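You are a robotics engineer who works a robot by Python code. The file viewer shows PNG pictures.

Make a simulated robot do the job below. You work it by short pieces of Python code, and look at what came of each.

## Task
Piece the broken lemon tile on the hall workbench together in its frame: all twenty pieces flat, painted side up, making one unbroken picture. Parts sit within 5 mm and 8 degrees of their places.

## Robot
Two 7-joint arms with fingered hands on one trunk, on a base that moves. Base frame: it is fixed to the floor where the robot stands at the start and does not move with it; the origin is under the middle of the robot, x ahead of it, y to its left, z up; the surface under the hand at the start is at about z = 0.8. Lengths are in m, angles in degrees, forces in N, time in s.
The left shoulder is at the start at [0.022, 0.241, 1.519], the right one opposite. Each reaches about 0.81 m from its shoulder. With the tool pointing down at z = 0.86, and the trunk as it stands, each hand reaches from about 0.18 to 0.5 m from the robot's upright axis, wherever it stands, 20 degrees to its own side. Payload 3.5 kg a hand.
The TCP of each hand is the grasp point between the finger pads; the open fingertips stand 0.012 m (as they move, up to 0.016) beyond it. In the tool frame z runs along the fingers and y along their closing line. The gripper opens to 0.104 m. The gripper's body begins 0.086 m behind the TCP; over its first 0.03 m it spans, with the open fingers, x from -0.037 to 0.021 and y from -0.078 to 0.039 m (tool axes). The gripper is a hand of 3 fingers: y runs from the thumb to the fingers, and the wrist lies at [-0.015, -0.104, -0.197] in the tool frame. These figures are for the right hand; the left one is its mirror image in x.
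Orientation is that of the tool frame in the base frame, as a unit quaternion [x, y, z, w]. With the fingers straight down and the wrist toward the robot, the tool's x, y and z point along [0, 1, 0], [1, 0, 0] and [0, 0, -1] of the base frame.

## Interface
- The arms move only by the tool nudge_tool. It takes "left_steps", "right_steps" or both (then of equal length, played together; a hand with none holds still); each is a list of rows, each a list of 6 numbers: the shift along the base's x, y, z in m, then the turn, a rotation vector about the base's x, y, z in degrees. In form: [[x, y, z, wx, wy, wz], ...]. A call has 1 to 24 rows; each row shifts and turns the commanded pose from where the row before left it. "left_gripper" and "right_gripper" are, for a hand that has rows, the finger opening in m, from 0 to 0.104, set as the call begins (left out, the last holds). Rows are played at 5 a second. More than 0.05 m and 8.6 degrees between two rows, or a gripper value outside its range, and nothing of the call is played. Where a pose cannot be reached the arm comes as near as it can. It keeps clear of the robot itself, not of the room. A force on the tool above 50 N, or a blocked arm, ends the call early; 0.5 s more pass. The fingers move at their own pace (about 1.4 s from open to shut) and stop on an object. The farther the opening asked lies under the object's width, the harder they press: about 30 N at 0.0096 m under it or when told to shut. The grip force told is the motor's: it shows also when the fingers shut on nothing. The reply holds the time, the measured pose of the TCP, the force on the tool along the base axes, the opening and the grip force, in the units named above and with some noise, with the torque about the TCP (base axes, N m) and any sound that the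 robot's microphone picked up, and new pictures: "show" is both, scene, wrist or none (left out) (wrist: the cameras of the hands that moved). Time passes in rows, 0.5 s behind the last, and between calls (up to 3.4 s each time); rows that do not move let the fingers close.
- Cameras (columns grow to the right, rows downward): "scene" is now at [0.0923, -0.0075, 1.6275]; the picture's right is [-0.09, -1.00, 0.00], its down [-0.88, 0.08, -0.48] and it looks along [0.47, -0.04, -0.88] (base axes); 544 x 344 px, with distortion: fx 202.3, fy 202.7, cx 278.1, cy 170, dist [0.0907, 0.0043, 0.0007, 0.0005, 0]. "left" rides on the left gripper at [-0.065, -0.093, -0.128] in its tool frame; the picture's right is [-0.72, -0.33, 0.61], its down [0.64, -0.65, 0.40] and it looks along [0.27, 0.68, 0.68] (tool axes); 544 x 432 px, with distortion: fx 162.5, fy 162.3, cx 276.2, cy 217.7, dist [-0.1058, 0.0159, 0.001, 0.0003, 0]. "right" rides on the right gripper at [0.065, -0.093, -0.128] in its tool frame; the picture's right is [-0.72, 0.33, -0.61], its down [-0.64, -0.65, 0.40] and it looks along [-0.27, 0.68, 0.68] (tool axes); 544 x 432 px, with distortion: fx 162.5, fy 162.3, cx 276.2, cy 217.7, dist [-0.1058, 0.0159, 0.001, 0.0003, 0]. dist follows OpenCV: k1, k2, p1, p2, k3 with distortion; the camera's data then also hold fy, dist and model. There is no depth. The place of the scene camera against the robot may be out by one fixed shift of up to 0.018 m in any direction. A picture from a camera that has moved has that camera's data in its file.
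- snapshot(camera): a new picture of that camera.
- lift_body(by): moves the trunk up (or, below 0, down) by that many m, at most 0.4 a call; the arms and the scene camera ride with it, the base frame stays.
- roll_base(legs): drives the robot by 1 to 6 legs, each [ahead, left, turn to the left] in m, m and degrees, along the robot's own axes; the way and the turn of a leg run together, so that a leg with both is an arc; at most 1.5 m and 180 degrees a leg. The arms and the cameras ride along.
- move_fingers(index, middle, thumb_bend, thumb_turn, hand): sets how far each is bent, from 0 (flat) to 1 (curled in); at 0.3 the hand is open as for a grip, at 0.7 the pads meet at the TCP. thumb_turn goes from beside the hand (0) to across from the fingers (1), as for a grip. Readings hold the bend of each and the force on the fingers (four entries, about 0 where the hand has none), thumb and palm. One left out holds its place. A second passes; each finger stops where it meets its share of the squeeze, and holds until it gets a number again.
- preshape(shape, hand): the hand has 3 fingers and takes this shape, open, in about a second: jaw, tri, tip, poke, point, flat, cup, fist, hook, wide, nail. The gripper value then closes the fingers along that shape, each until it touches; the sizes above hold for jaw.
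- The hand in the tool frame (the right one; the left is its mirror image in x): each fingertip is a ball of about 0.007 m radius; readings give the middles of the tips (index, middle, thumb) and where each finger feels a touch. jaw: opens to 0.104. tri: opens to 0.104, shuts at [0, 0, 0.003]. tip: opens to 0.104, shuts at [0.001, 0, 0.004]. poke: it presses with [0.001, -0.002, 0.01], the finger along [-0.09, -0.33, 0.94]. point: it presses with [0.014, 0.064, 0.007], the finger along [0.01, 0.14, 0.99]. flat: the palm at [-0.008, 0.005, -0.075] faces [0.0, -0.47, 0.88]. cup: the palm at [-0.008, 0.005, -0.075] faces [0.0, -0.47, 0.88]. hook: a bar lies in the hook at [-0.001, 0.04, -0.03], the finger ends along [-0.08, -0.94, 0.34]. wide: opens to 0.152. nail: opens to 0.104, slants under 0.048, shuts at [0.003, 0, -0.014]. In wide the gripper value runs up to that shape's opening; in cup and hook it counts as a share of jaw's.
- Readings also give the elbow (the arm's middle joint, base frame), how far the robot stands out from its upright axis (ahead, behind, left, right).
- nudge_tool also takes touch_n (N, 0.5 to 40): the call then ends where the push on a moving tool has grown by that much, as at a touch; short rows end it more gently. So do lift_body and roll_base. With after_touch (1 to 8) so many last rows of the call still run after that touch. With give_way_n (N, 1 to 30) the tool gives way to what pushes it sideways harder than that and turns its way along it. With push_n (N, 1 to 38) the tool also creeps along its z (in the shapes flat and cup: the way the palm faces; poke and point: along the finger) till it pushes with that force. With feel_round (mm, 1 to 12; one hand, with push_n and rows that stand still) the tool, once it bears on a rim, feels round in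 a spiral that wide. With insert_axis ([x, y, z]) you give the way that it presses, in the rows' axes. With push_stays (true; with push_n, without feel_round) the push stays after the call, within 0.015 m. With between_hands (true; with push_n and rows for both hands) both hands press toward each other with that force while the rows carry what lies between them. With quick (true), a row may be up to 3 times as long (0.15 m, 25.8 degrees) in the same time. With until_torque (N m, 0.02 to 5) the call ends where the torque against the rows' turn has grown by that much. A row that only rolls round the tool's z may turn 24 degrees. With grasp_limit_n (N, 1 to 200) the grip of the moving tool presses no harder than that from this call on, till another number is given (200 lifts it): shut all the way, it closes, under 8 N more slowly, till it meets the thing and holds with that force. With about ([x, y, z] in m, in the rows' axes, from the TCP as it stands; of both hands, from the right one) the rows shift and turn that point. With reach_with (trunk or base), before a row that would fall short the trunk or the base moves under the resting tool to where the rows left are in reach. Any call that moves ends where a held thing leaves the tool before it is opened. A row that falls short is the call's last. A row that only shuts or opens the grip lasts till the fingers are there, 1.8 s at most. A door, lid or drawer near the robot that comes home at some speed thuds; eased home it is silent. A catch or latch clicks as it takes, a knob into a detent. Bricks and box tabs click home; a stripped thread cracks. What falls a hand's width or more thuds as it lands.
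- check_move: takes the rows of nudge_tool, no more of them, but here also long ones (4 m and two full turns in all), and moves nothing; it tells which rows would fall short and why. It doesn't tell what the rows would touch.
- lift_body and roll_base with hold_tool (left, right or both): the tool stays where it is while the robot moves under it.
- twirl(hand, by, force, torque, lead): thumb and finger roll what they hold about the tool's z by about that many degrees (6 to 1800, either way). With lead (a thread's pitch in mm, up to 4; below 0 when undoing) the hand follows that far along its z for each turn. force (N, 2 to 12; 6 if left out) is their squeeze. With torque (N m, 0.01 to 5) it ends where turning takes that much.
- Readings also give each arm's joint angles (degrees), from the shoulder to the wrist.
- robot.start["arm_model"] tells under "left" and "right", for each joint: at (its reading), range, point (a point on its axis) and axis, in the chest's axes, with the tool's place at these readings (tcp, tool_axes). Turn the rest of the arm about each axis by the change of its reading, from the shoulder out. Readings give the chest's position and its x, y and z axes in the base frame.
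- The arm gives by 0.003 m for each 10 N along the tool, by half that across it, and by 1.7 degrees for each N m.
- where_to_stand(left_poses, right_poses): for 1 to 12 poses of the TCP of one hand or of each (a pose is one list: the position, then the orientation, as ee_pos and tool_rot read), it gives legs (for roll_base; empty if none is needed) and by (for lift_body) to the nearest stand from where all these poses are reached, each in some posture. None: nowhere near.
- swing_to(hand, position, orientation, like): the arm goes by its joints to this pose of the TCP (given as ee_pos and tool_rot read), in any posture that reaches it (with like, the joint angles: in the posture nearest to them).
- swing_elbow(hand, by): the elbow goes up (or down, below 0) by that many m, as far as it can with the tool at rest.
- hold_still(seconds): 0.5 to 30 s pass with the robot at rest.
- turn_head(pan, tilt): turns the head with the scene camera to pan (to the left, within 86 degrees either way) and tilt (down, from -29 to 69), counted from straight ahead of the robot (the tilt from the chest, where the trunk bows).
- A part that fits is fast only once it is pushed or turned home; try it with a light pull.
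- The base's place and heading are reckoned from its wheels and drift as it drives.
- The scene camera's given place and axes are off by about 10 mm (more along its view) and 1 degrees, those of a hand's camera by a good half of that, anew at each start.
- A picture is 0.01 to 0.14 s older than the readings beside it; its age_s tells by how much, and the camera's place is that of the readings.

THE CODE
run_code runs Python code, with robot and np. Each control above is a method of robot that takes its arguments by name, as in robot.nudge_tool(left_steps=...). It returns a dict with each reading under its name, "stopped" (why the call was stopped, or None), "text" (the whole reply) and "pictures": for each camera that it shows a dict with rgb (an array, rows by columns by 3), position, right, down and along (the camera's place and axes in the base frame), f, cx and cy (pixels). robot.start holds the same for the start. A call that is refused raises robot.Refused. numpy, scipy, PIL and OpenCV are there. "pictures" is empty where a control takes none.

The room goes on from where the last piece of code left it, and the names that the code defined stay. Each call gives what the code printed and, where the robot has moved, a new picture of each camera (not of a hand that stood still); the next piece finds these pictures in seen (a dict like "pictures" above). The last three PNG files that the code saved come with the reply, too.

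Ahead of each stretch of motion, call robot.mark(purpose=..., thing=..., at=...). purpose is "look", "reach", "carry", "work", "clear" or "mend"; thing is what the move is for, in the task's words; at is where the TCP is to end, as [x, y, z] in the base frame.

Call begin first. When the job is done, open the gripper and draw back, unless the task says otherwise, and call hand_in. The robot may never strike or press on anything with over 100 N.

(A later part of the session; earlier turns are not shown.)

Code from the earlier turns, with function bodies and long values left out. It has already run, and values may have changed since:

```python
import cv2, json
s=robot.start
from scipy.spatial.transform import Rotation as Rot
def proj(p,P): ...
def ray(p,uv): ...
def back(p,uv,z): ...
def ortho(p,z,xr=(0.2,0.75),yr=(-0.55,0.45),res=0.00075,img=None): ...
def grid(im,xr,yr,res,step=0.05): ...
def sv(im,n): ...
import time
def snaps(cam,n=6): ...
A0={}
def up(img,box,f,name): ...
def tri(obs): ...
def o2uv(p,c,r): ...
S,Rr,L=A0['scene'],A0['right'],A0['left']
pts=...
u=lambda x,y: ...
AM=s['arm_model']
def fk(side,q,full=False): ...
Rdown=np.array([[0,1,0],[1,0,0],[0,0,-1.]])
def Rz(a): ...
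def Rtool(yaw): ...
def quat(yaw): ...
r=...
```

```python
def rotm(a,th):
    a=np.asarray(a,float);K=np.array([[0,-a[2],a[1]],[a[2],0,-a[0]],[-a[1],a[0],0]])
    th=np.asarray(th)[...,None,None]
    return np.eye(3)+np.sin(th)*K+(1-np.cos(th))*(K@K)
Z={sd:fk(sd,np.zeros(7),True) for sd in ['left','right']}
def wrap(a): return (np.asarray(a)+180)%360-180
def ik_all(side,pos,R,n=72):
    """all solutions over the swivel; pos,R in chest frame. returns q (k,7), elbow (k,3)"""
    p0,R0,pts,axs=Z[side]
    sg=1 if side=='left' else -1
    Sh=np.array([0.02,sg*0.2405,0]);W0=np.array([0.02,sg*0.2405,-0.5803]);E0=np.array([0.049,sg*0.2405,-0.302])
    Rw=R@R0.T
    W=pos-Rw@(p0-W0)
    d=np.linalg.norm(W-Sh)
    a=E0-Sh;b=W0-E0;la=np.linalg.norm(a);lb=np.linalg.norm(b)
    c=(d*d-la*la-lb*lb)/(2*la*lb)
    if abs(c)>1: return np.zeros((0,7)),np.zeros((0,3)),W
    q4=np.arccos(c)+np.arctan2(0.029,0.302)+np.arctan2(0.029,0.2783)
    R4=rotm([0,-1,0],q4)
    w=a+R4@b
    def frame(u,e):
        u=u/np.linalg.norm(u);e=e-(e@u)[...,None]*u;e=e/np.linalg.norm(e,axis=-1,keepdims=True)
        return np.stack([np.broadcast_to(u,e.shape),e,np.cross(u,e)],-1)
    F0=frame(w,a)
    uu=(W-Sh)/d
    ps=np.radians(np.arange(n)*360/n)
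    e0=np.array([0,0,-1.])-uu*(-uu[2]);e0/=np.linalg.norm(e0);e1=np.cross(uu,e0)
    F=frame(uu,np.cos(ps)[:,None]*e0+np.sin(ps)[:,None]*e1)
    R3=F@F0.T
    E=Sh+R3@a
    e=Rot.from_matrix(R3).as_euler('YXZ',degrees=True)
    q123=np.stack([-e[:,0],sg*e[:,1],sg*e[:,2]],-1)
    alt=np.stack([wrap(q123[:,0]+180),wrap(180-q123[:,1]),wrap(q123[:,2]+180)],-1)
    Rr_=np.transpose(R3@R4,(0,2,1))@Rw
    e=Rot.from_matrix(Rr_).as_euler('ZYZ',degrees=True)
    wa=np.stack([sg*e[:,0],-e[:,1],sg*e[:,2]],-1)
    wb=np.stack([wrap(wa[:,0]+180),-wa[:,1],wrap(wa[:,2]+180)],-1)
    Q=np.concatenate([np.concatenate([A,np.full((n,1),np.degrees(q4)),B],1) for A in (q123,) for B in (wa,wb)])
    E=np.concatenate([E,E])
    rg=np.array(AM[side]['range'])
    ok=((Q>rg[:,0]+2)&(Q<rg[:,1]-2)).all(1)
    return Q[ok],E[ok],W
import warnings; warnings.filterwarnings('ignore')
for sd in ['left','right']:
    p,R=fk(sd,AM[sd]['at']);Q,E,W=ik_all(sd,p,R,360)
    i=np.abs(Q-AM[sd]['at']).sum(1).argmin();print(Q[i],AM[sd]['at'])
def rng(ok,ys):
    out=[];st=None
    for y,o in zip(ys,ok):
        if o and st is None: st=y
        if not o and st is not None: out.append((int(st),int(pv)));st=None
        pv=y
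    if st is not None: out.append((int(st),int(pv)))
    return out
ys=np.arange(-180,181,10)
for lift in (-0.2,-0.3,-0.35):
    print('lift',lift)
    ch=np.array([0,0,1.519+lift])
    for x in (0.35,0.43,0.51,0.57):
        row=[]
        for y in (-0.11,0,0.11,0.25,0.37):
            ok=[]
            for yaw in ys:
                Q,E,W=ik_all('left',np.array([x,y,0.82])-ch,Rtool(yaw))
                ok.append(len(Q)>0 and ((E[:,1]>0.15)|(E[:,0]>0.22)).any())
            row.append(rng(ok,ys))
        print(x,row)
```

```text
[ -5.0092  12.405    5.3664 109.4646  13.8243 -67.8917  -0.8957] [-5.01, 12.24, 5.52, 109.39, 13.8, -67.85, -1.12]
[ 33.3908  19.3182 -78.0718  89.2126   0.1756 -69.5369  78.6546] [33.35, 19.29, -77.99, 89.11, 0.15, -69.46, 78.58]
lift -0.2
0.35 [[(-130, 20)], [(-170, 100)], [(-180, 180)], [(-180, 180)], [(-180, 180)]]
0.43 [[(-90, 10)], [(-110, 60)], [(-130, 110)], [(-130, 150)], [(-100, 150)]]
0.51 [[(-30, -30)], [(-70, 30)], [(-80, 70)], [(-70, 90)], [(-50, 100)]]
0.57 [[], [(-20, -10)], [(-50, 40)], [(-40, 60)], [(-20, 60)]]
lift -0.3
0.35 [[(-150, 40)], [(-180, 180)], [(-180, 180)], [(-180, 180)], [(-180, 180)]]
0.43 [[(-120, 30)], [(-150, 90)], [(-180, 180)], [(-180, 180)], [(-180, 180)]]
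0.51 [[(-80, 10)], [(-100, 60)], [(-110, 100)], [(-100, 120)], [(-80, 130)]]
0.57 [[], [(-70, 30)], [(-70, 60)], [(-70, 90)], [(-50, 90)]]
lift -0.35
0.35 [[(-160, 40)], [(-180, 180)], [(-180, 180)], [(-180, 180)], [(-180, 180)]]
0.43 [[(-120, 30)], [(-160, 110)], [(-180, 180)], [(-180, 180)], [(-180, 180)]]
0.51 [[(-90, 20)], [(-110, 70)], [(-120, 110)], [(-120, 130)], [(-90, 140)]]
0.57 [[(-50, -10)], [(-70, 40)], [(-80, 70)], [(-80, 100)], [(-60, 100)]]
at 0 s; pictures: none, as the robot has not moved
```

```python
import pickle
LOG=[]
def brief(r,side=None):
    print('t',r.get('time'),'stopped',r.get('stopped'))
    for sd in ([side] if side else ['left','right']):
        print(sd,r[sd+'_ee_pos'],np.round(Rot.from_matrix(Rot.from_quat(r[sd+'_tool_rot']).as_matrix()@Rdown.T).as_rotvec(degrees=True),1),'F',r[sd+'_ft_force'],'w',r[sd+'_gripper_width'],'g',r[sd+'_grasp_force'],'q',r[sd+'_joint angles'],'elb',r[sd+'_elbow'])
robot.mark(purpose='reach',thing='lemon tile pieces on the workbench',at=[0.505,-0.095,1.008])
r=robot.roll_base(legs=[[0.088,-0.125,10.2]])
print(r['text']);LAST=r
```

```text
time: 2.0
left_ee_pos: [0.4402, 0.2526, 1.071]
left_tool_rot: [0.643, 0.766, 0.0, 0.0]
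left_ft_force: [0.8, 1.0, 0.0]
left_moment: [-0.01, -0.03, 0.01]
left_gripper_width: 0.1035
left_grasp_force: 0.1
left_shape: jaw
left_bend: [0.3, 0.3, 0.3, 0.97]
left_finger forces: [0.0, 0.1, 0.0, 0.0, 0.0, 0.1]
left_fingertips: [[-0.0051, 0.0578, 0.0023], [0.0115, 0.0585, 0.0052], [0.0002, -0.0592, 0.0029]]
left_joint angles: [-5.0, 12.2, 5.5, 109.4, 13.8, -67.9, -1.1]
left_elbow: [0.0657, 0.187, 1.2241]
right_ee_pos: [0.5058, -0.0986, 1.0094]
right_tool_rot: [0.642, 0.766, 0.001, 0.0]
right_ft_force: [-0.7, 1.2, -0.4]
right_moment: [-0.01, 0.0, -0.01]
right_gripper_width: 0.1036
right_grasp_force: 0.2
right_shape: jaw
right_bend: [0.3, 0.3, 0.3, 0.97]
right_finger forces: [0.0, 0.0, 0.1, 0.0, 0.1, 0.0]
right_fingertips: [[0.0057, 0.0578, 0.0033], [-0.0111, 0.0584, 0.0034], [0.0013, -0.0592, 0.0025]]
right_joint angles: [33.3, 19.3, -78.0, 89.1, 0.2, -69.4, 78.6]
right_elbow: [0.3353, -0.3938, 1.2754]
trunk travel left (down, up): [-0.613, 0.141]
robot x, y, heading: [0.0976, -0.1155, 10.0]
stands out: [0.481, 0.24, 0.365, 0.38]
chest position: [0.0982, -0.1163, 1.5199]
chest axes: [[0.9846, 0.175, -0.0038], [-0.175, 0.9846, -0.0005], [0.0037, 0.0012, 1.0]]
head pan, tilt: [-5.3, 61.6]
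at 2 s; pictures: scene, right, left
```

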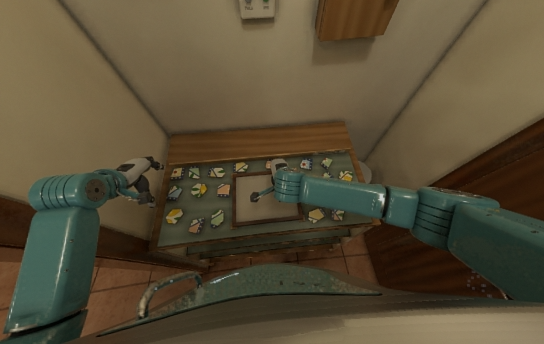

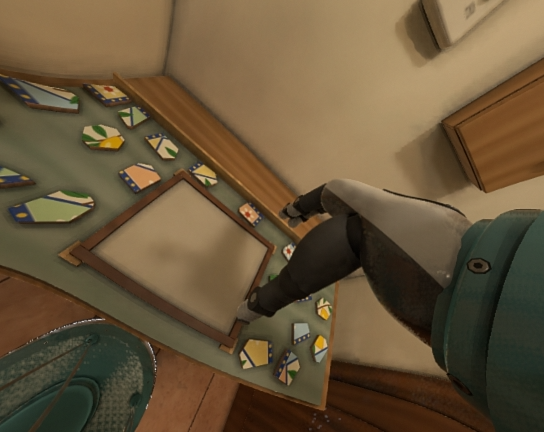

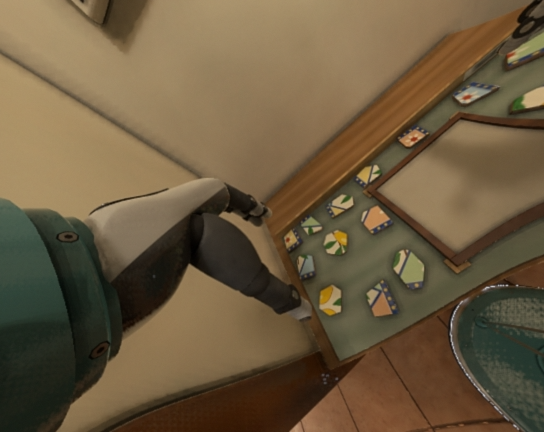

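```python
O=np.array([0.0982,-0.1163,0.0]);HD=10.05;RW=Rz(HD)
def toW(p): return (np.asarray(p)-O)@RW
def toB(p): return np.asarray(p)@RW.T+O
def picW(p):
    q=dict(p);q['position']=toW(p['position'])
    for k in ['right','down','along']: q[k]=p[k]@RW
    return q
def poseW(r,sd): return toW(r[sd+'_ee_pos']),RW.T@Rot.from_quat(r[sd+'_tool_rot']).as_matrix()
def avg(cam,n=6):
    pp=[robot.snapshot(camera=cam)['pictures'][cam] for i in range(n)]
    q=dict(pp[0]);q['rgb']=np.mean([p['rgb'].astype(np.float32) for p in pp],0)
    for k in ['position','right','down','along']: q[k]=np.mean([p[k] for p in pp],0)
    q['spread']=np.array([p['position'] for p in pp]).std(0)
    return picW(q)
A1={c:avg(c,8) for c in ['scene','right','left']}
for sd in ['left','right']:
    for rr,pc in [(s,s['pictures'][sd]),(LAST,seen[sd])]:
        R=Rot.from_quat(rr[sd+'_tool_rot']).as_matrix()
        print(sd,(pc['position']-rr[sd+'_ee_pos'])@R,pc['right']@R,pc['along']@R)
    print(A1[sd]['spread'])
XR=(0.25,0.67);YR=(-0.45,0.45)
for k,n in zip(['scene','right','left'],'abc'):
    sv(grid(ortho(A1[k],0.816,XR,YR,0.0006)*1.25,XR,YR,0.0006),n+'.png')
```

```text
left [-0.0659 -0.0953 -0.1288] [-0.719  -0.3249  0.6143] [0.2689 0.6851 0.6771]
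left [-0.0647 -0.0925 -0.1272] [-0.7206 -0.3248  0.6126] [0.2694 0.683  0.6789]
[0. 0. 0.]
right [ 0.0646 -0.092  -0.1274] [-0.719   0.3257 -0.6139] [-0.2696  0.6836  0.6782]
right [ 0.0649 -0.0918 -0.1261] [-0.7182  0.3269 -0.6142] [-0.2705  0.6823  0.6793]
[0. 0. 0.]
at 2 s; pictures: a.png, b.png, c.png
```

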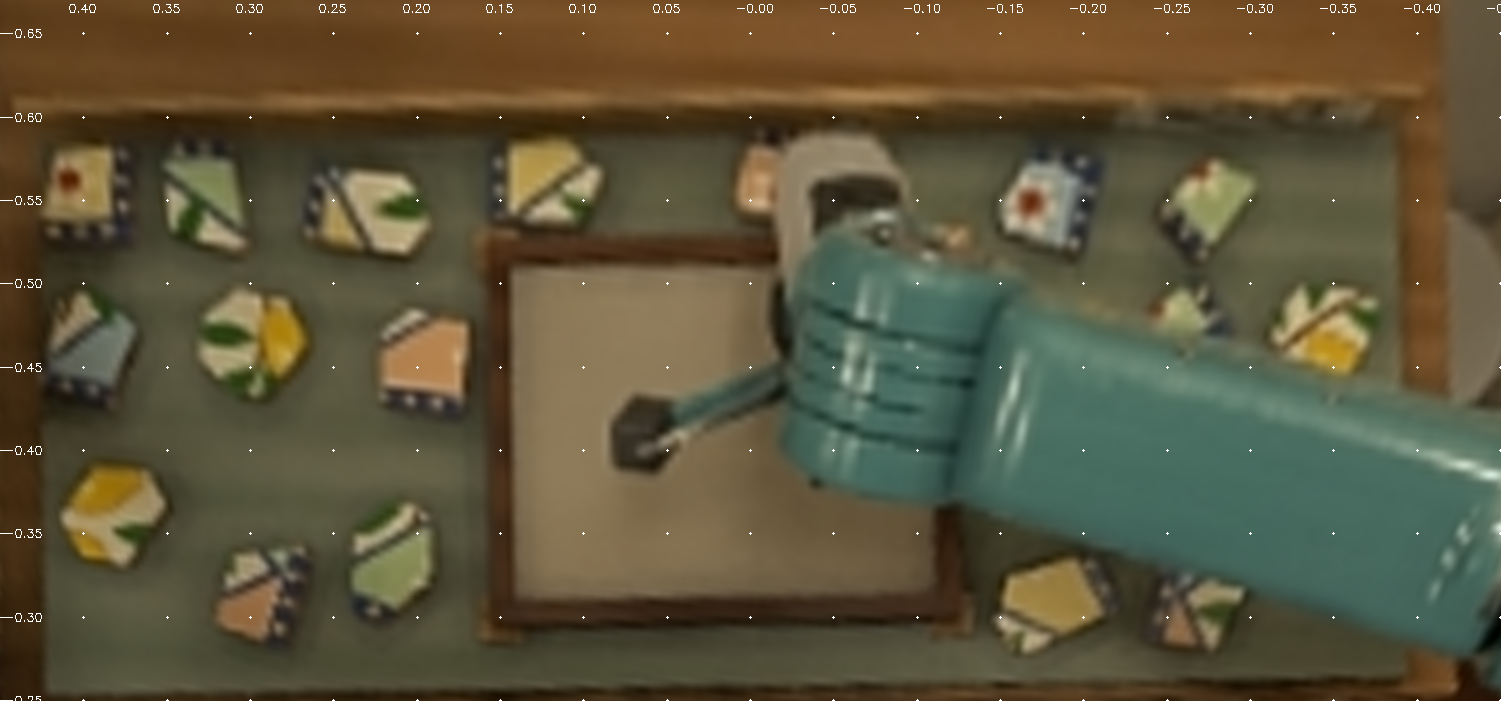

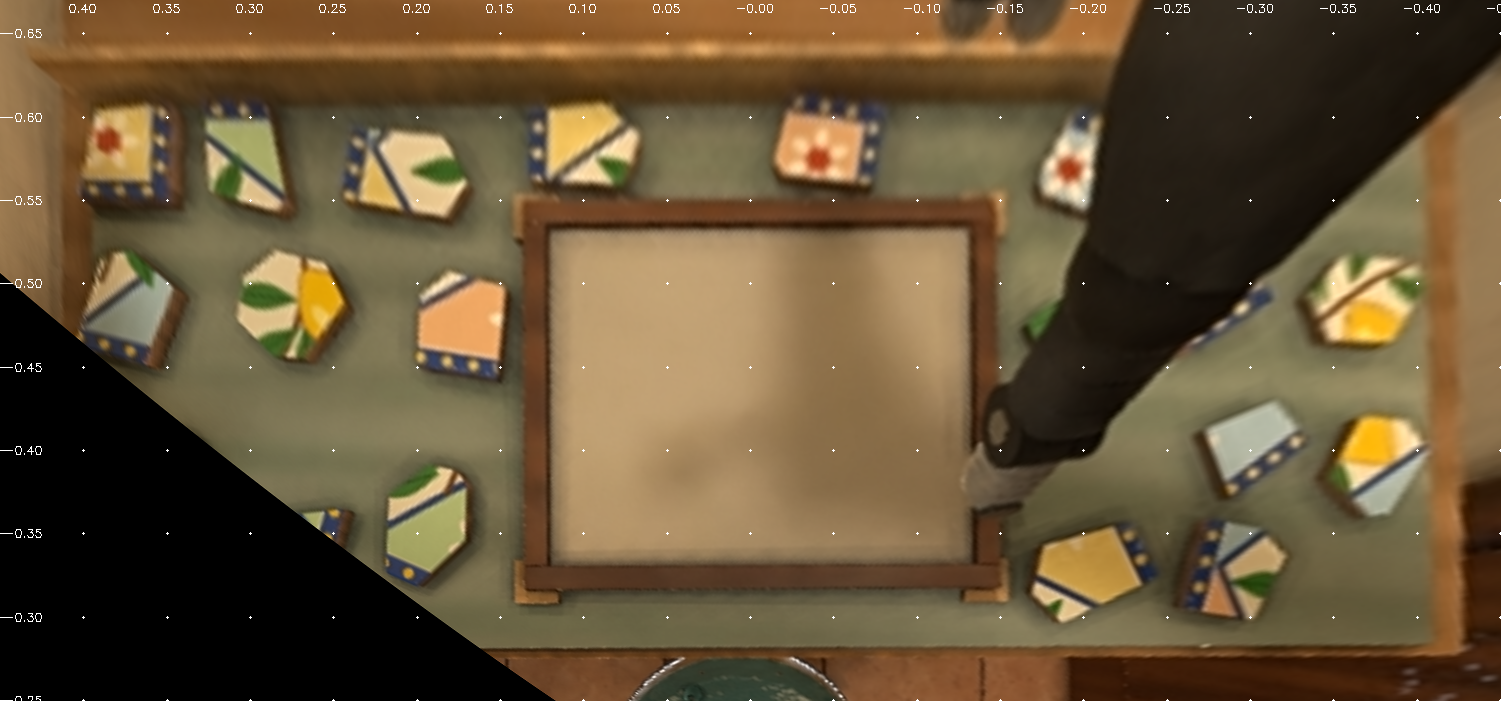

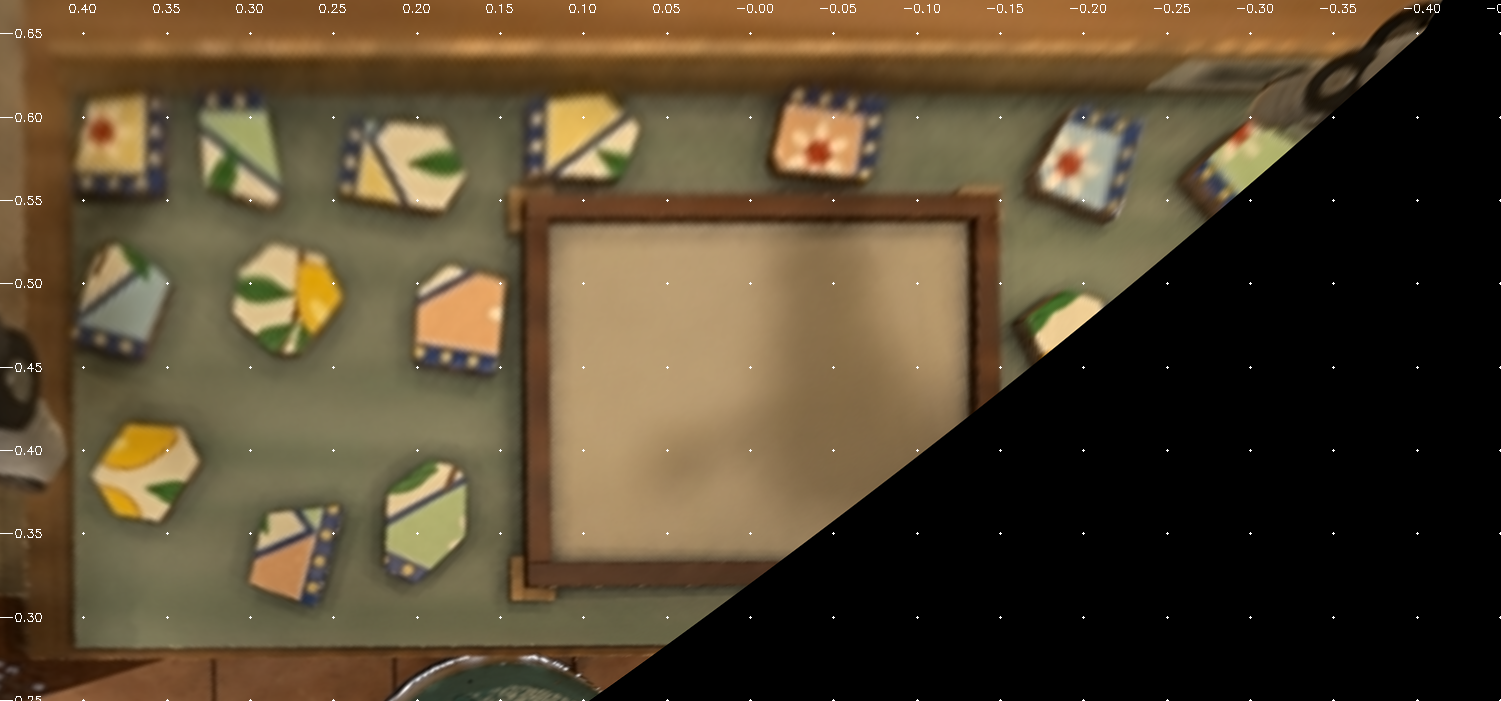

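```python
def poseB(p,yaw): return toB(p).tolist()+Rot.from_matrix(RW@Rtool(yaw)).as_quat().tolist()
for sd,P,yaw in [('left',[0.585,0.375,0.82],90),('left',[0.58,0.30,0.82],90),('left',[0.57,0.21,0.82],90),('left',[0.57,0.21,0.82],-90),('left',[0.585,0.10,0.82],-90),('left',[0.585,-0.045,0.82],-90),('right',[0.585,-0.045,0.82],90),('right',[0.585,-0.045,0.82],70),('right',[0.575,-0.2,0.82],-90),('right',[0.575,-0.2,0.82],90),('left',[0.51,-0.1,0.82],0),('left',[0.51,-0.1,0.82],45),('left',[0.51,-0.1,0.82],90),('left',[0.51,0,0.82],90),('left',[0.51,0,0.82],-150),('left',[0.51,0.1,0.82],180)]:
    r=robot.where_to_stand(**{sd+'_poses':[poseB(P,yaw)]})
    print(sd,P,yaw,r['text'].replace('\n',' '))
```

```text
left [0.585, 0.375, 0.82] 90 legs: [] by: -0.5
left [0.58, 0.3, 0.82] 90 legs: [] by: -0.5
left [0.57, 0.21, 0.82] 90 legs: [] by: -0.5
left [0.57, 0.21, 0.82] -90 legs: [] by: -0.5
left [0.585, 0.1, 0.82] -90 legs: [] by: -0.5
left [0.585, -0.045, 0.82] -90 legs: [] by: -0.6
right [0.585, -0.045, 0.82] 90 legs: [] by: -0.6
right [0.585, -0.045, 0.82] 70 legs: [] by: -0.5
right [0.575, -0.2, 0.82] -90 legs: [] by: -0.5
right [0.575, -0.2, 0.82] 90 legs: [] by: -0.5
left [0.51, -0.1, 0.82] 0 legs: [] by: -0.4
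left [0.51, -0.1, 0.82] 45 legs: [[0.0, -0.075, 0.0]] by: -0.5
left [0.51, -0.1, 0.82] 90 legs: [[0.0, -0.15, 0.0]] by: -0.5
left [0.51, 0, 0.82] 90 legs: [[0.0, -0.075, 0.0]] by: -0.5
left [0.51, 0, 0.82] -150 legs: [[0.0, 0.0, -15.0]] by: -0.5
left [0.51, 0.1, 0.82] 180 legs: [[0.0, 0.0, -15.0]] by: -0.5
at 2 s; pictures: scene
```

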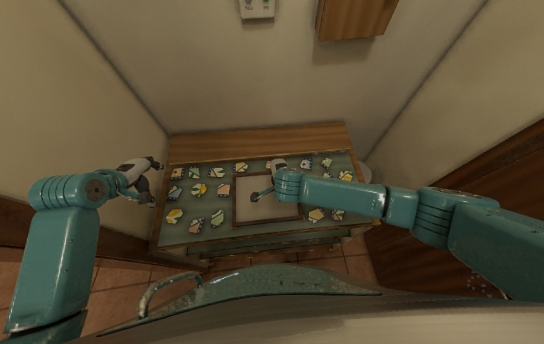

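```python
t0=time.time()
def wts(sd,P,yaw):
    r=robot.where_to_stand(**{sd+'_poses':[poseB(P,yaw)]})
    return r.get('legs'),r.get('by')
for z in (0.82,):
    prev=None
    for x in np.arange(0.50,0.86,0.01):
        a=wts('left',[x,0.2255,z],0)
        if a!=prev: print(z,round(x,3),a)
        prev=a
print(time.time()-t0)
for lift in (-0.1,-0.2,-0.3,-0.4,-0.5,-0.6):
    dz=1.52+lift-1.017; print(lift,0.02+0.104+np.sqrt(0.583**2-dz**2))
```

```text
0.82 0.5 ([], -0.2)
0.82 0.51 ([], -0.3)
0.82 0.6 ([], -0.4)
0.82 0.66 ([], -0.5)
0.82 0.71 ([], -0.6)
0.82 0.75 ([[0.0, 0.0, -15.0]], -0.5)
0.82 0.78 ([[0.0, 0.0, -30.0]], -0.5)
0.82 0.81 ([[0.0, 0.075, 0.0], [0.0, 0.0, -30.0]], -0.5)
0.82 0.84 ([[0.0, 0.15, 0.0], [0.0, 0.0, -60.0]], -0.5)
0.82 0.85 ([[0.0, 0.225, 0.0], [0.0, 0.0, -60.0]], -0.5)
13.142257928848267
-0.1 0.5452837523570069
-0.2 0.6220762993759088
-0.3 0.6705162394659466
-0.4 0.6978292428937374
-0.5 0.706992281252505
-0.6 0.6988738992161673
at 2 s; pictures: scene
```

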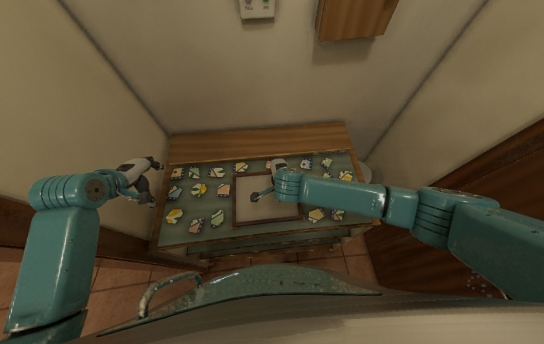

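```python
VIEWS=[('A1r','right',A1['right']),('A1l','left',A1['left'])]
robot.mark(purpose='reach',thing='lemon tile pieces on the workbench',at=[0.506,-0.099,0.92])
r=robot.lift_body(by=-0.09)
brief(r);print(r['chest position'],r['chest axes'],r['stands out'],r['trunk travel left (down, up)'])
A2={c:avg(c,8) for c in ['scene','right','left']}
VIEWS+=[('A2r','right',A2['right']),('A2l','left',A2['left'])]
LAST=r
```

```text
t 3.6 stopped None
left [0.4418, 0.2512, 0.9803] [ 0.  0. 10.] F [0.7, -0.3, 0.7] w 0.1035 g 0.1 q [-5.4, 18.5, 1.0, 110.4, 15.4, -66.4, 6.0] elb [0.0623, 0.2168, 1.14]
right [0.5073, -0.0983, 0.9193] [ 0.1 -0.1 10.1] F [0.8, -0.4, -1.6] w 0.1036 g 0.0 q [11.0, 7.5, -45.0, 90.2, -15.0, -66.5, 49.8] elb [0.2398, -0.3563, 1.1353]
[0.1023, -0.1163, 1.4283] [[0.9844, 0.175, -0.017], [-0.1751, 0.9846, 0.0001], [0.0168, 0.0029, 0.9999]] [0.482, 0.24, 0.396, 0.328] [-0.523, 0.231]
at 4 s; pictures: scene, right, left
```

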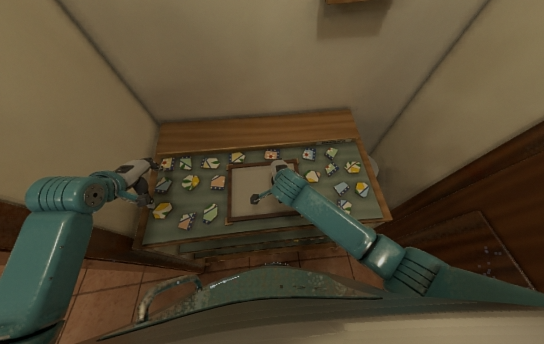

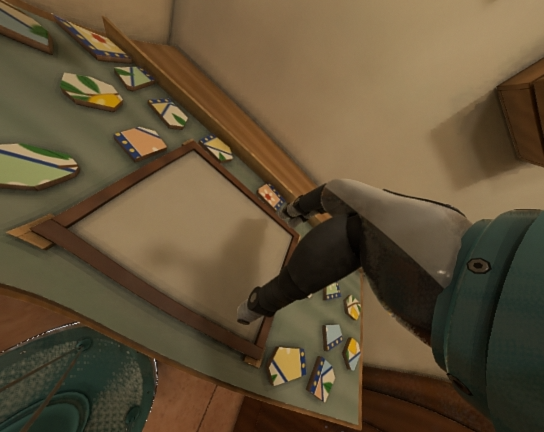

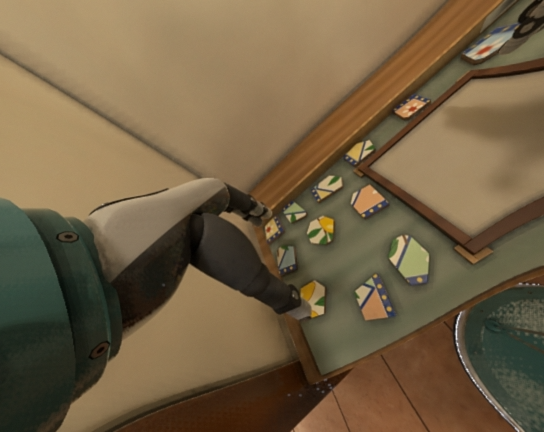

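```python
r=robot.lift_body(by=-0.21,hold_tool='both')
brief(r);print(r['chest position'],r['chest axes'],r['stands out'],r['trunk travel left (down, up)'],r['robot x, y, heading'])
LAST=r
A3={c:avg(c,8) for c in ['scene','right','left']}
VIEWS+=[('A3r','right',A3['right']),('A3l','left',A3['left'])]
sv(grid(ortho(A3['scene'],0.816,XR,YR,0.0006)*1.5,XR,YR,0.0006),'a.png')
```

```text
t 7.4 stopped None
left [0.442, 0.2519, 0.9813] [ 0.1 -0.1 10. ] F [0.1, 0.0, 0.5] w 0.1035 g 0.0 q [16.6, 26.7, 8.6, 140.1, 29.7, -111.0, 16.1] elb [0.1659, 0.2789, 0.9578]
right [0.507, -0.098, 0.9191] [ 0.1 -0.1 10.1] F [-0.5, 0.4, 0.2] w 0.1036 g 0.0 q [23.3, 2.4, -41.8, 126.7, -12.4, -109.2, 36.3] elb [0.3057, -0.3164, 0.9372]
[0.1384, -0.111, 1.221] [[0.9779, 0.1739, -0.1159], [-0.1751, 0.9846, 0.0], [0.1141, 0.0203, 0.9933]] [0.482, 0.24, 0.448, 0.309] [-0.313, 0.441] [0.0978, -0.1157, 10.0]
at 7 s; pictures: scene, a.png
```

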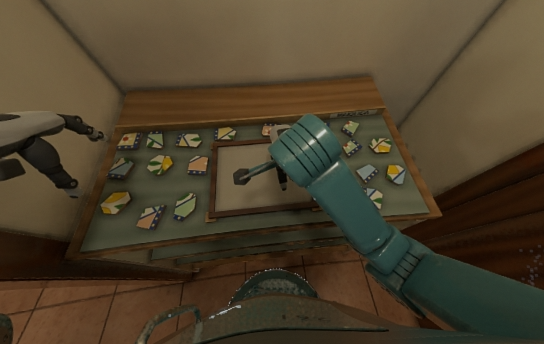

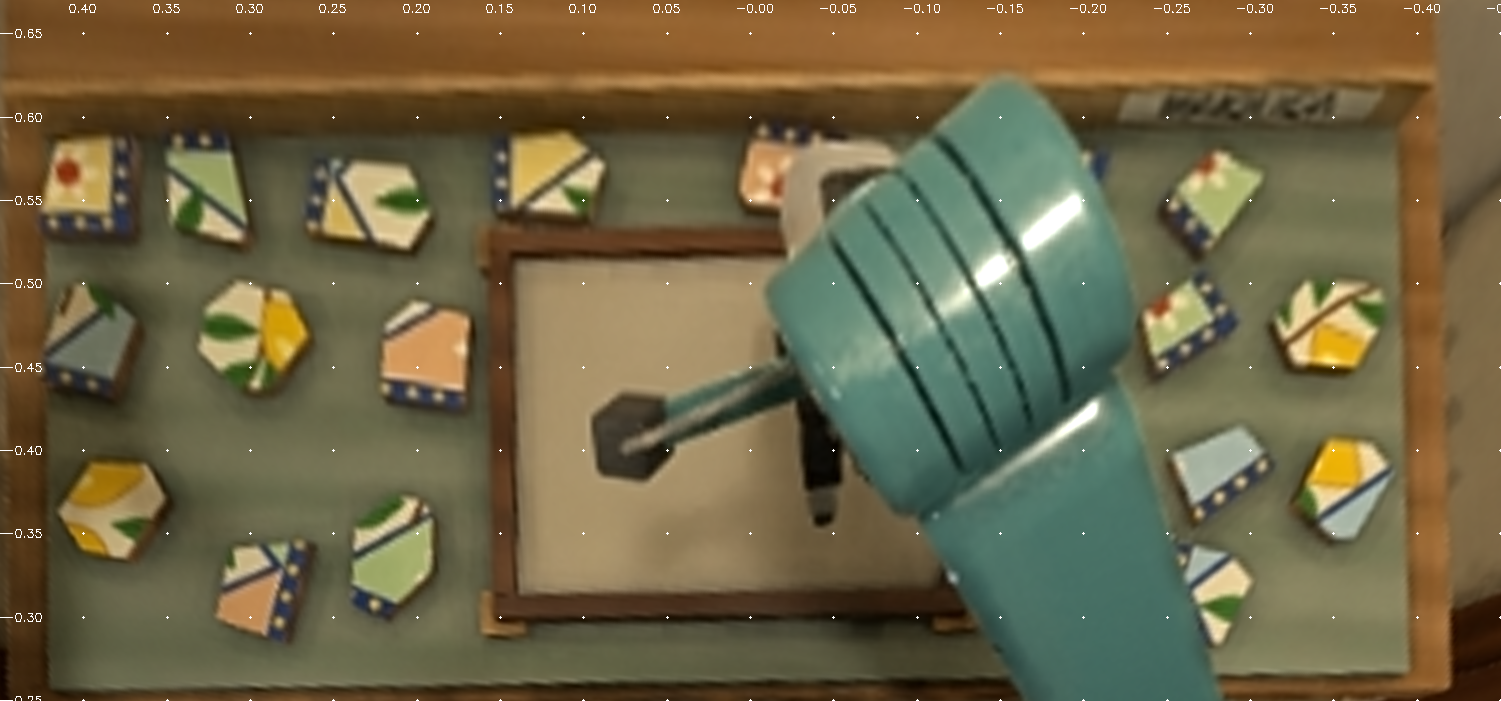

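```python
up(A1['left']['rgb']*1.3,(0,0,544,432),2.5,'a.png')
up(A3['left']['rgb']*1.3,(0,0,544,432),2.5,'b.png')
up(A3['scene']['rgb']*1.6,(0,0,544,344),2.5,'c.png')
for k in ['left','right']: print(A2[k]['position'],A3[k]['position'],A2[k]['along'],A3[k]['along'], np.abs(A2[k]['rgb']-A3[k]['rgb']).mean())
```

```text
[0.3104 0.2362 1.1076] [0.308  0.2385 1.109 ] [ 0.6838  0.2684 -0.6786] [ 0.6843  0.2691 -0.6777] 2.2556636
[0.3138 0.0099 1.0456] [0.3134 0.0102 1.0454] [ 0.684  -0.268  -0.6784] [ 0.6847 -0.2682 -0.6777] 3.9063513
at 7 s; pictures: a.png, b.png, c.png
```

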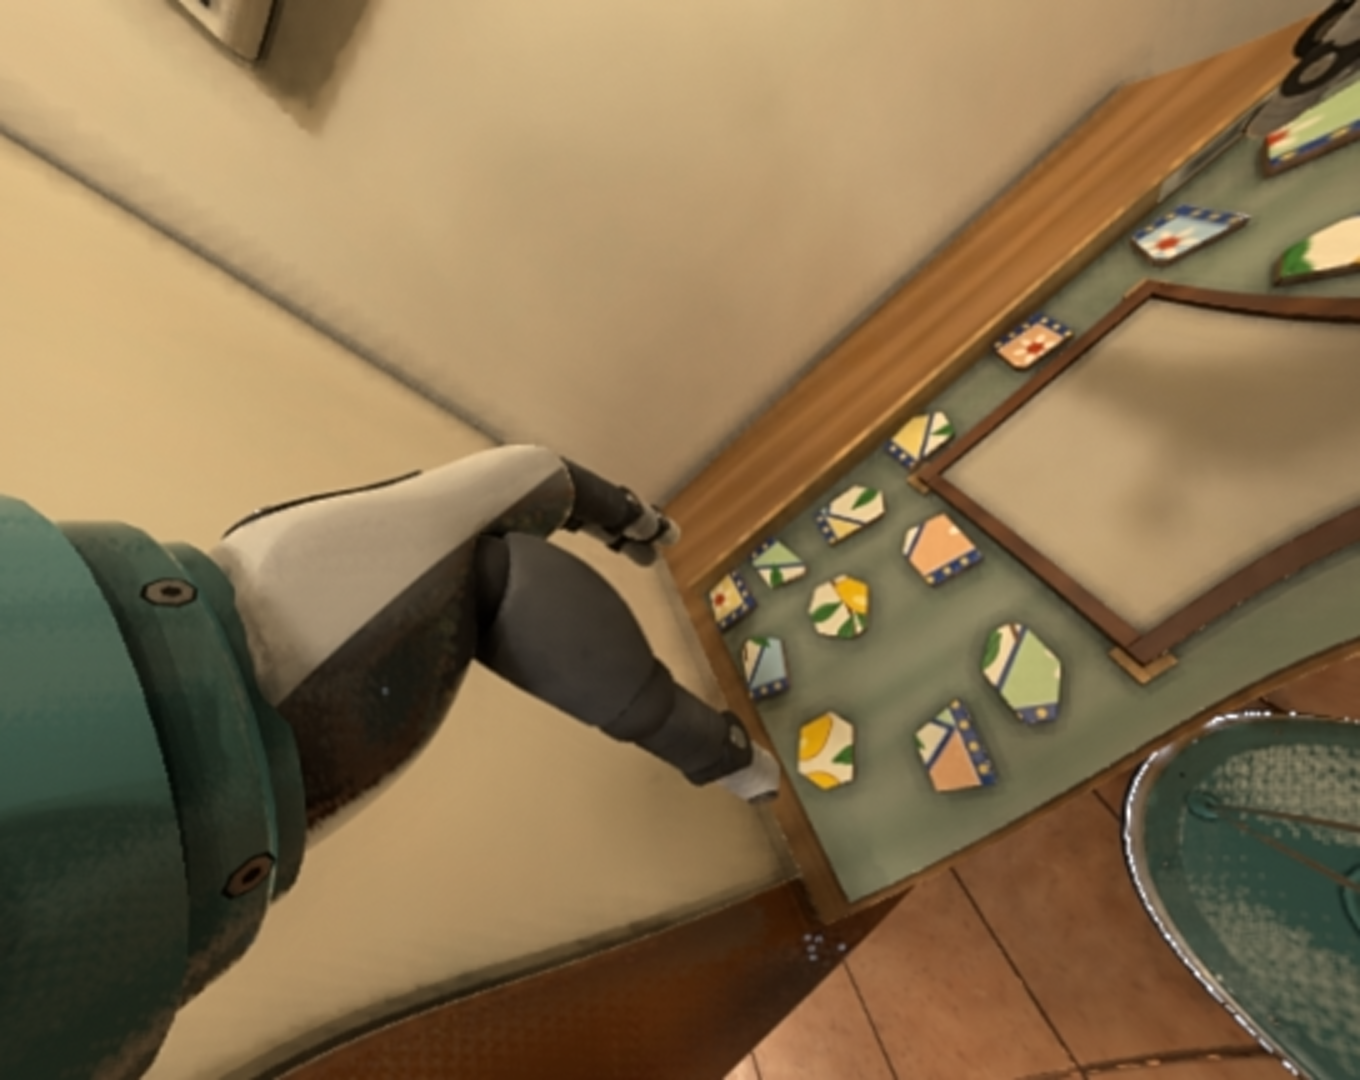

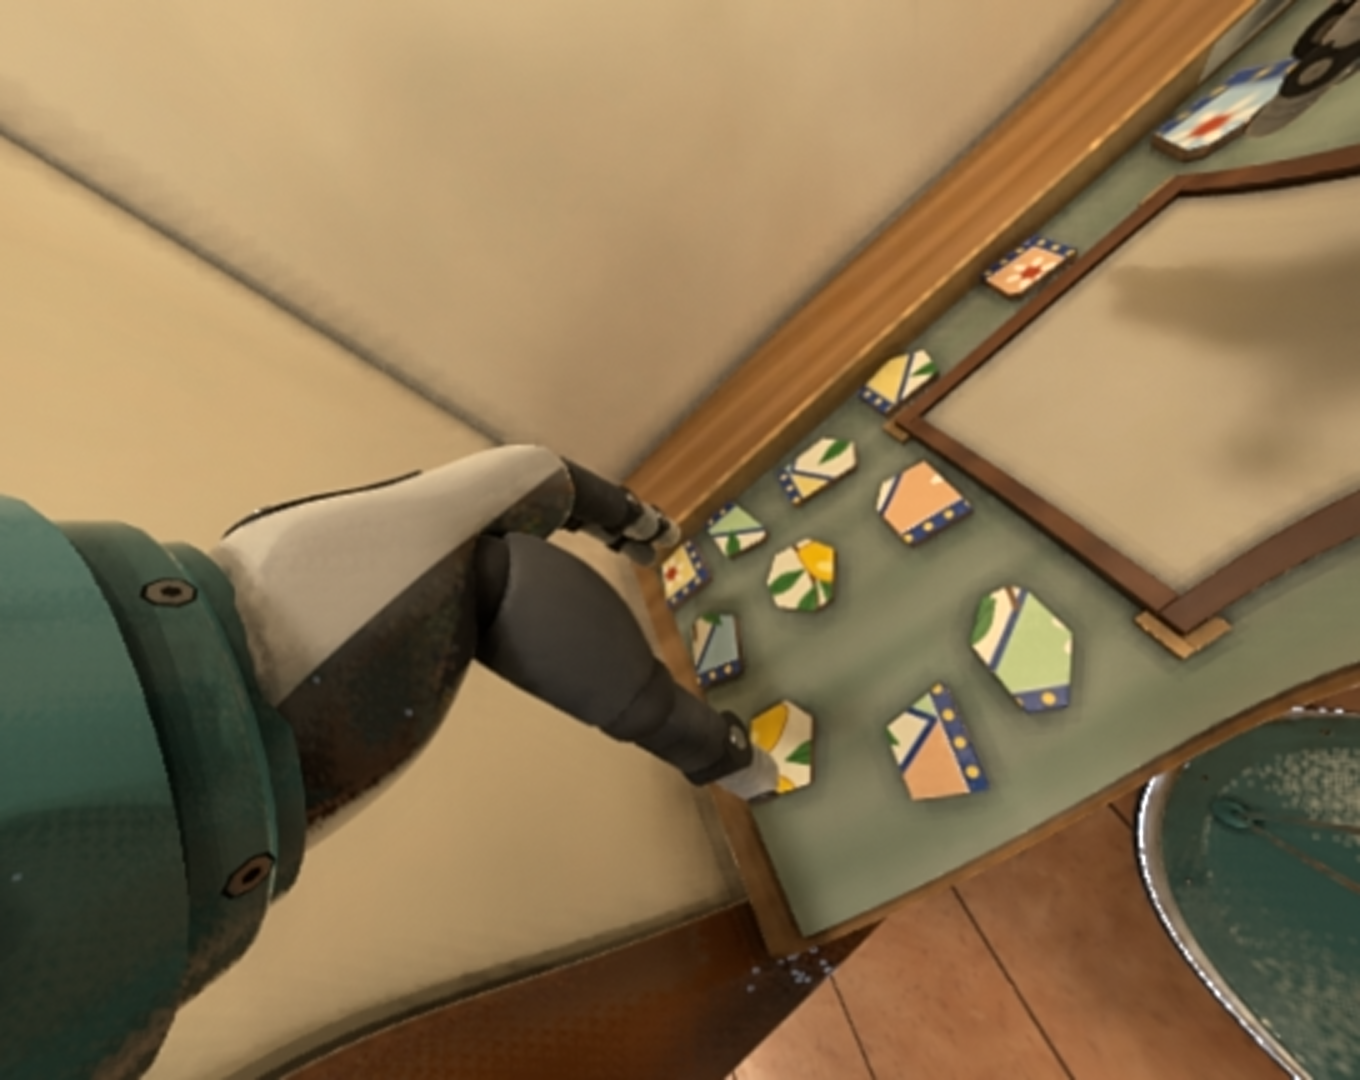

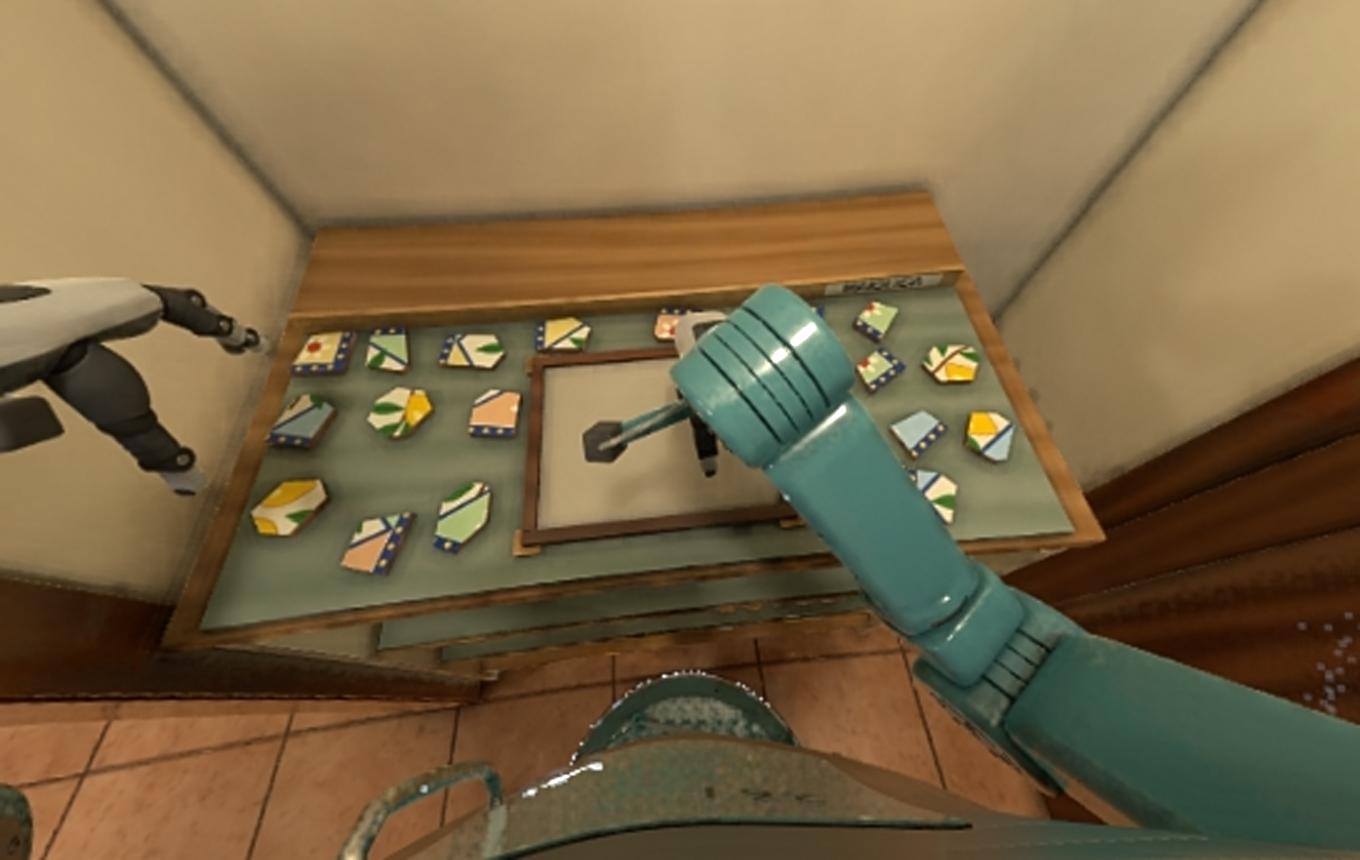

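```python
A0W={k:picW(v) for k,v in A0.items()}
def vline(obs):
    A=[];b=[]
    for p,uvs in obs:
        for uv in uvs:
            r=ray(p,u(*uv))[:2];r/=np.linalg.norm(r);n=np.array([-r[1],r[0]])
            A.append(n);b.append(n@p['position'][:2])
    x,res,_,_=np.linalg.lstsq(np.array(A),np.array(b),rcond=None)
    return x,np.array(A)@x-b
print('corner',vline([(A0W['left'],[(10,165),(440,418)]),(A1['left'],[(10,135),(440,402)]),(A0W['right'],[(417,10),(403,160)])]))
print('post/wall',vline([(A0W['left'],[(200,1018),(500,920),(840,837)]),(A1['left'],[(300,1062),(520,972),(790,882)])]))
print('post edge',vline([(A0W['left'],[(782,1075),(900,920)]),(A1['left'],[(725,1075),(900,897)])]))
print('post edge floor',back(A1['left'],u(912,888),0.0))
for k in ['left','right']:
    a=cv2.cvtColor(A2[k]['rgb'],cv2.COLOR_RGB2GRAY);b=cv2.cvtColor(A3[k]['rgb'],cv2.COLOR_RGB2GRAY)
    sl=(slice(160,330),slice(320,440)) if k=='left' else (slice(60,200),slice(40,220))
    print(k,cv2.phaseCorrelate(a[sl].astype(np.float64),b[sl].astype(np.float64),cv2.createHanningWindow(a[sl].shape[::-1],cv2.CV_64F)), proj(A3[k],[0.45,0.2,0.816])-proj(A2[k],[0.45,0.2,0.816]))
```

```text
corner (array([0.8231, 0.4645]), array([-0.0008,  0.0013, -0.0005, -0.0005, -0.0012,  0.0017]))
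post/wall (array([0.3142, 0.4593]), array([-0.0013,  0.0022, -0.0013,  0.0007,  0.0024, -0.0027]))
post edge (array([0.2434, 0.4573]), array([-0.0024,  0.0017, -0.0012,  0.002 ]))
post edge floor [0.1988 0.6028 0.    ]
left ((-0.12622176993943413, -0.3235678126321915), 1.0023267992116136) [ 0.6226 -1.3393]
right ((0.01747750494408251, 0.058884006360642616), 0.9976450180222777) [0.2198 0.1125]
at 7 s; pictures: none, as the robot has not moved
```

```python
CMD={'left':[np.array([0.4025,0.3023,0.9805]),Rtool(0)],'right':[np.array([0.4062,-0.0542,0.9184]),Rtool(0)]}
def seg_rows(p0,R0,p1,R1,n=None,vmax=0.045,wmax=8.0,via=None,ease=True,rv=None):
    """rows (W axes) from pose 0 to pose 1, eased"""
    if rv is None: rv=Rot.from_matrix(R1@R0.T).as_rotvec(degrees=True)
    def path(t):
        t=np.asarray(t)[:,None]
        if via is None: return p0+(p1-p0)*t
        v=[np.asarray(a,float) for a in via]
        if len(v)==1: return (1-t)**2*p0+2*t*(1-t)*v[0]+t*t*p1
        return (1-t)**3*p0+3*t*(1-t)**2*v[0]+3*t*t*(1-t)*v[1]+t**3*p1
    k=n or 1
    while True:
        t=np.linspace(0,1,k+1)
        if ease and k>2: t=0.55*t+0.45*(0.5-0.5*np.cos(np.pi*t))
        d=np.diff(path(t),axis=0);w=np.diff(t)[:,None]*rv
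        if np.linalg.norm(d,axis=1).max()<=vmax and np.linalg.norm(w,axis=1).max()<=wmax: break
        k+=1
    return np.concatenate([d,w],1)
def rowsB(rows):
    rows=np.asarray(rows,float).reshape(-1,6)
    return np.concatenate([rows[:,:3]@RW.T,rows[:,3:]@RW.T],1).tolist()
def apply_rows(sd,rows):
    for q in np.asarray(rows,float).reshape(-1,6):
        CMD[sd][0]=CMD[sd][0]+q[:3];CMD[sd][1]=Rot.from_rotvec(q[3:],degrees=True).as_matrix()@CMD[sd][1]
def yawof(R): return np.degrees(np.arctan2(R[1,1],R[0,1]))
def st(r,sd):
    p,R=poseW(r,sd)
    print(sd,'t',r['time'],'stop',r['stopped'],'pos',np.round(p,4),'err mm',np.round((p-CMD[sd][0])*1e3,1),'rot err',np.round(Rot.from_matrix(R@CMD[sd][1].T).as_rotvec(degrees=True),2),'yaw %.1f'%yawof(R),'\n   F',r[sd+'_ft_force'],'w',r[sd+'_gripper_width'],'g',r[sd+'_grasp_force'],'q',r[sd+'_joint angles'],'elb',np.round(toW(r[sd+'_elbow']),3),'\n   tips',r[sd+'_fingertips'],'ff',r[sd+'_finger forces'],'chest',np.round(toW(r['chest position']),4))
def play(rows,grip={},quiet=False,**kw):
    global LAST
    n=max(len(v) for v in rows.values())
    a={}
    for sd,v in rows.items():
        v=np.asarray(v,float).reshape(-1,6)
        v=np.concatenate([v,np.zeros((n-len(v),6))]);a[sd+'_steps']=rowsB(v)
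        if sd in grip: a[sd+'_gripper']=float(grip[sd])
    r=robot.nudge_tool(**a,**kw)
    for sd,v in rows.items(): apply_rows(sd,v)
    LAST=r;LOG.append((r['time'],{sd:(CMD[sd][0].copy(),CMD[sd][1].copy()) for sd in CMD},{k:v for k,v in r.items() if k!='pictures'}))
    if not quiet:
        for sd in rows: st(r,sd)
    if r['stopped']: print('STOPPED',r['stopped'])
    return r
def rows_to(sd,p,yaw,**kw): return seg_rows(CMD[sd][0],CMD[sd][1],np.array(p,float),Rtool(yaw) if np.isscalar(yaw) else yaw,**kw)
def chk(rows):
    r=robot.check_move(**{sd+'_steps':rowsB(v) for sd,v in rows.items()});return r['text']
rl=rows_to('left',[0.52,0.36,0.905],10,n=6);rr=rows_to('right',[0.49,-0.21,0.905],-5,n=6)
print(len(rl),len(rr),chk({'left':rl,'right':rr}))
V={}
def view(name,sd,n=6):
    q=avg(sd,n);q['side']=sd;q['cmd']=(CMD[sd][0].copy(),CMD[sd][1].copy());q['read']={k:v for k,v in LAST.items() if k!='pictures'};V[name]=q;return q
for nm,A in [('A3',A3)]:
    for sd in ['left','right']:
        q=dict(A[sd]);q['side']=sd;q['cmd']=(CMD[sd][0].copy(),CMD[sd][1].copy());q['read']={k:v for k,v in LAST.items() if k!='pictures'};V[nm+sd[0]]=q
robot.mark(purpose='look',thing='lemon tile pieces',at=toB([0.54,-0.385,0.905]).tolist())
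r=play({'left':rl,'right':rr},{'left':0.07,'right':0.07})
view('B1l','left',8);view('B1r','right',8)
rr=rows_to('right',[0.54,-0.385,0.905],-10,n=5)
print(chk({'right':rr}))
r=play({'right':rr})
view('B2r','right',8)
for k,n in zip(['B1l','B1r','B2r'],'abc'):
    sv(grid(ortho(V[k],0.816,XR,YR,0.0006)*1.25,XR,YR,0.0006),n+'.png')
```

```text
6 6 every row is in reach
left fingertips at the last pose, as now bent (base frame): [[0.604, 0.344, 0.902], [0.599, 0.36, 0.901], [0.492, 0.31, 0.903]]
right fingertips at the last pose, as now bent (base frame): [[0.673, -0.226, 0.903], [0.676, -0.243, 0.902], [0.557, -0.242, 0.904]]
left t 9.2 stop None pos [0.5199 0.3609 0.9037] err mm [-0.1  0.9 -1.3] rot err [-0.16  0.   -0.01] yaw 10.0 
   F [-0.2, 0.0, -0.2] w 0.072 g 0.0 q [24.1, 27.4, 1.2, 107.5, 20.4, -87.6, 15.3] elb [0.169 0.376 0.971] 
   tips [[-0.0061, 0.0421, 0.004], [0.0111, 0.0424, 0.0036], [0.0, -0.0419, 0.0031]] ff [0.0, 0.0, 0.0, 0.0, 0.1, 0.1] chest [ 0.0406 -0.0005  1.2192]
right t 9.2 stop None pos [ 0.4902 -0.2096  0.906 ] err mm [0.2 0.4 1. ] rot err [0.02 0.16 0.06] yaw -4.9 
   F [0.6, -0.2, 0.0] w 0.071 g 0.1 q [26.9, 22.7, -22.1, 119.2, 10.9, -95.9, 33.2] elb [ 0.183 -0.346  0.961] 
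   tips [[0.0059, 0.0421, 0.0036], [-0.0102, 0.042, 0.0033], [0.0005, -0.0419, 0.0031]] ff [0.0, 0.1, 0.1, 0.1, 0.0, 0.1] chest [ 0.0406 -0.0005  1.2192]
every row is in reach
right fingertips at the last pose, as now bent (base frame): [[0.738, -0.395, 0.902], [0.738, -0.412, 0.902], [0.654, -0.401, 0.903]]
right t 10.8 stop None pos [ 0.5388 -0.3851  0.9051] err mm [-1.2 -0.1  0.1] rot err [0.25 0.04 0.35] yaw -9.6 
   F [0.0, -0.2, 1.0] w 0.071 g 0.0 q [28.1, 36.5, -5.5, 100.6, 28.2, -81.5, 19.6] elb [ 0.178 -0.418  1.   ] 
   tips [[0.0059, 0.0421, 0.0036], [-0.0102, 0.042, 0.0033], [0.0005, -0.0419, 0.0031]] ff [0.0, 0.1, 0.0, 0.0, 0.0, 0.0] chest [ 0.0407 -0.0005  1.2191]
at 11 s; pictures: scene, right, left, a.png, b.png, c.png
```

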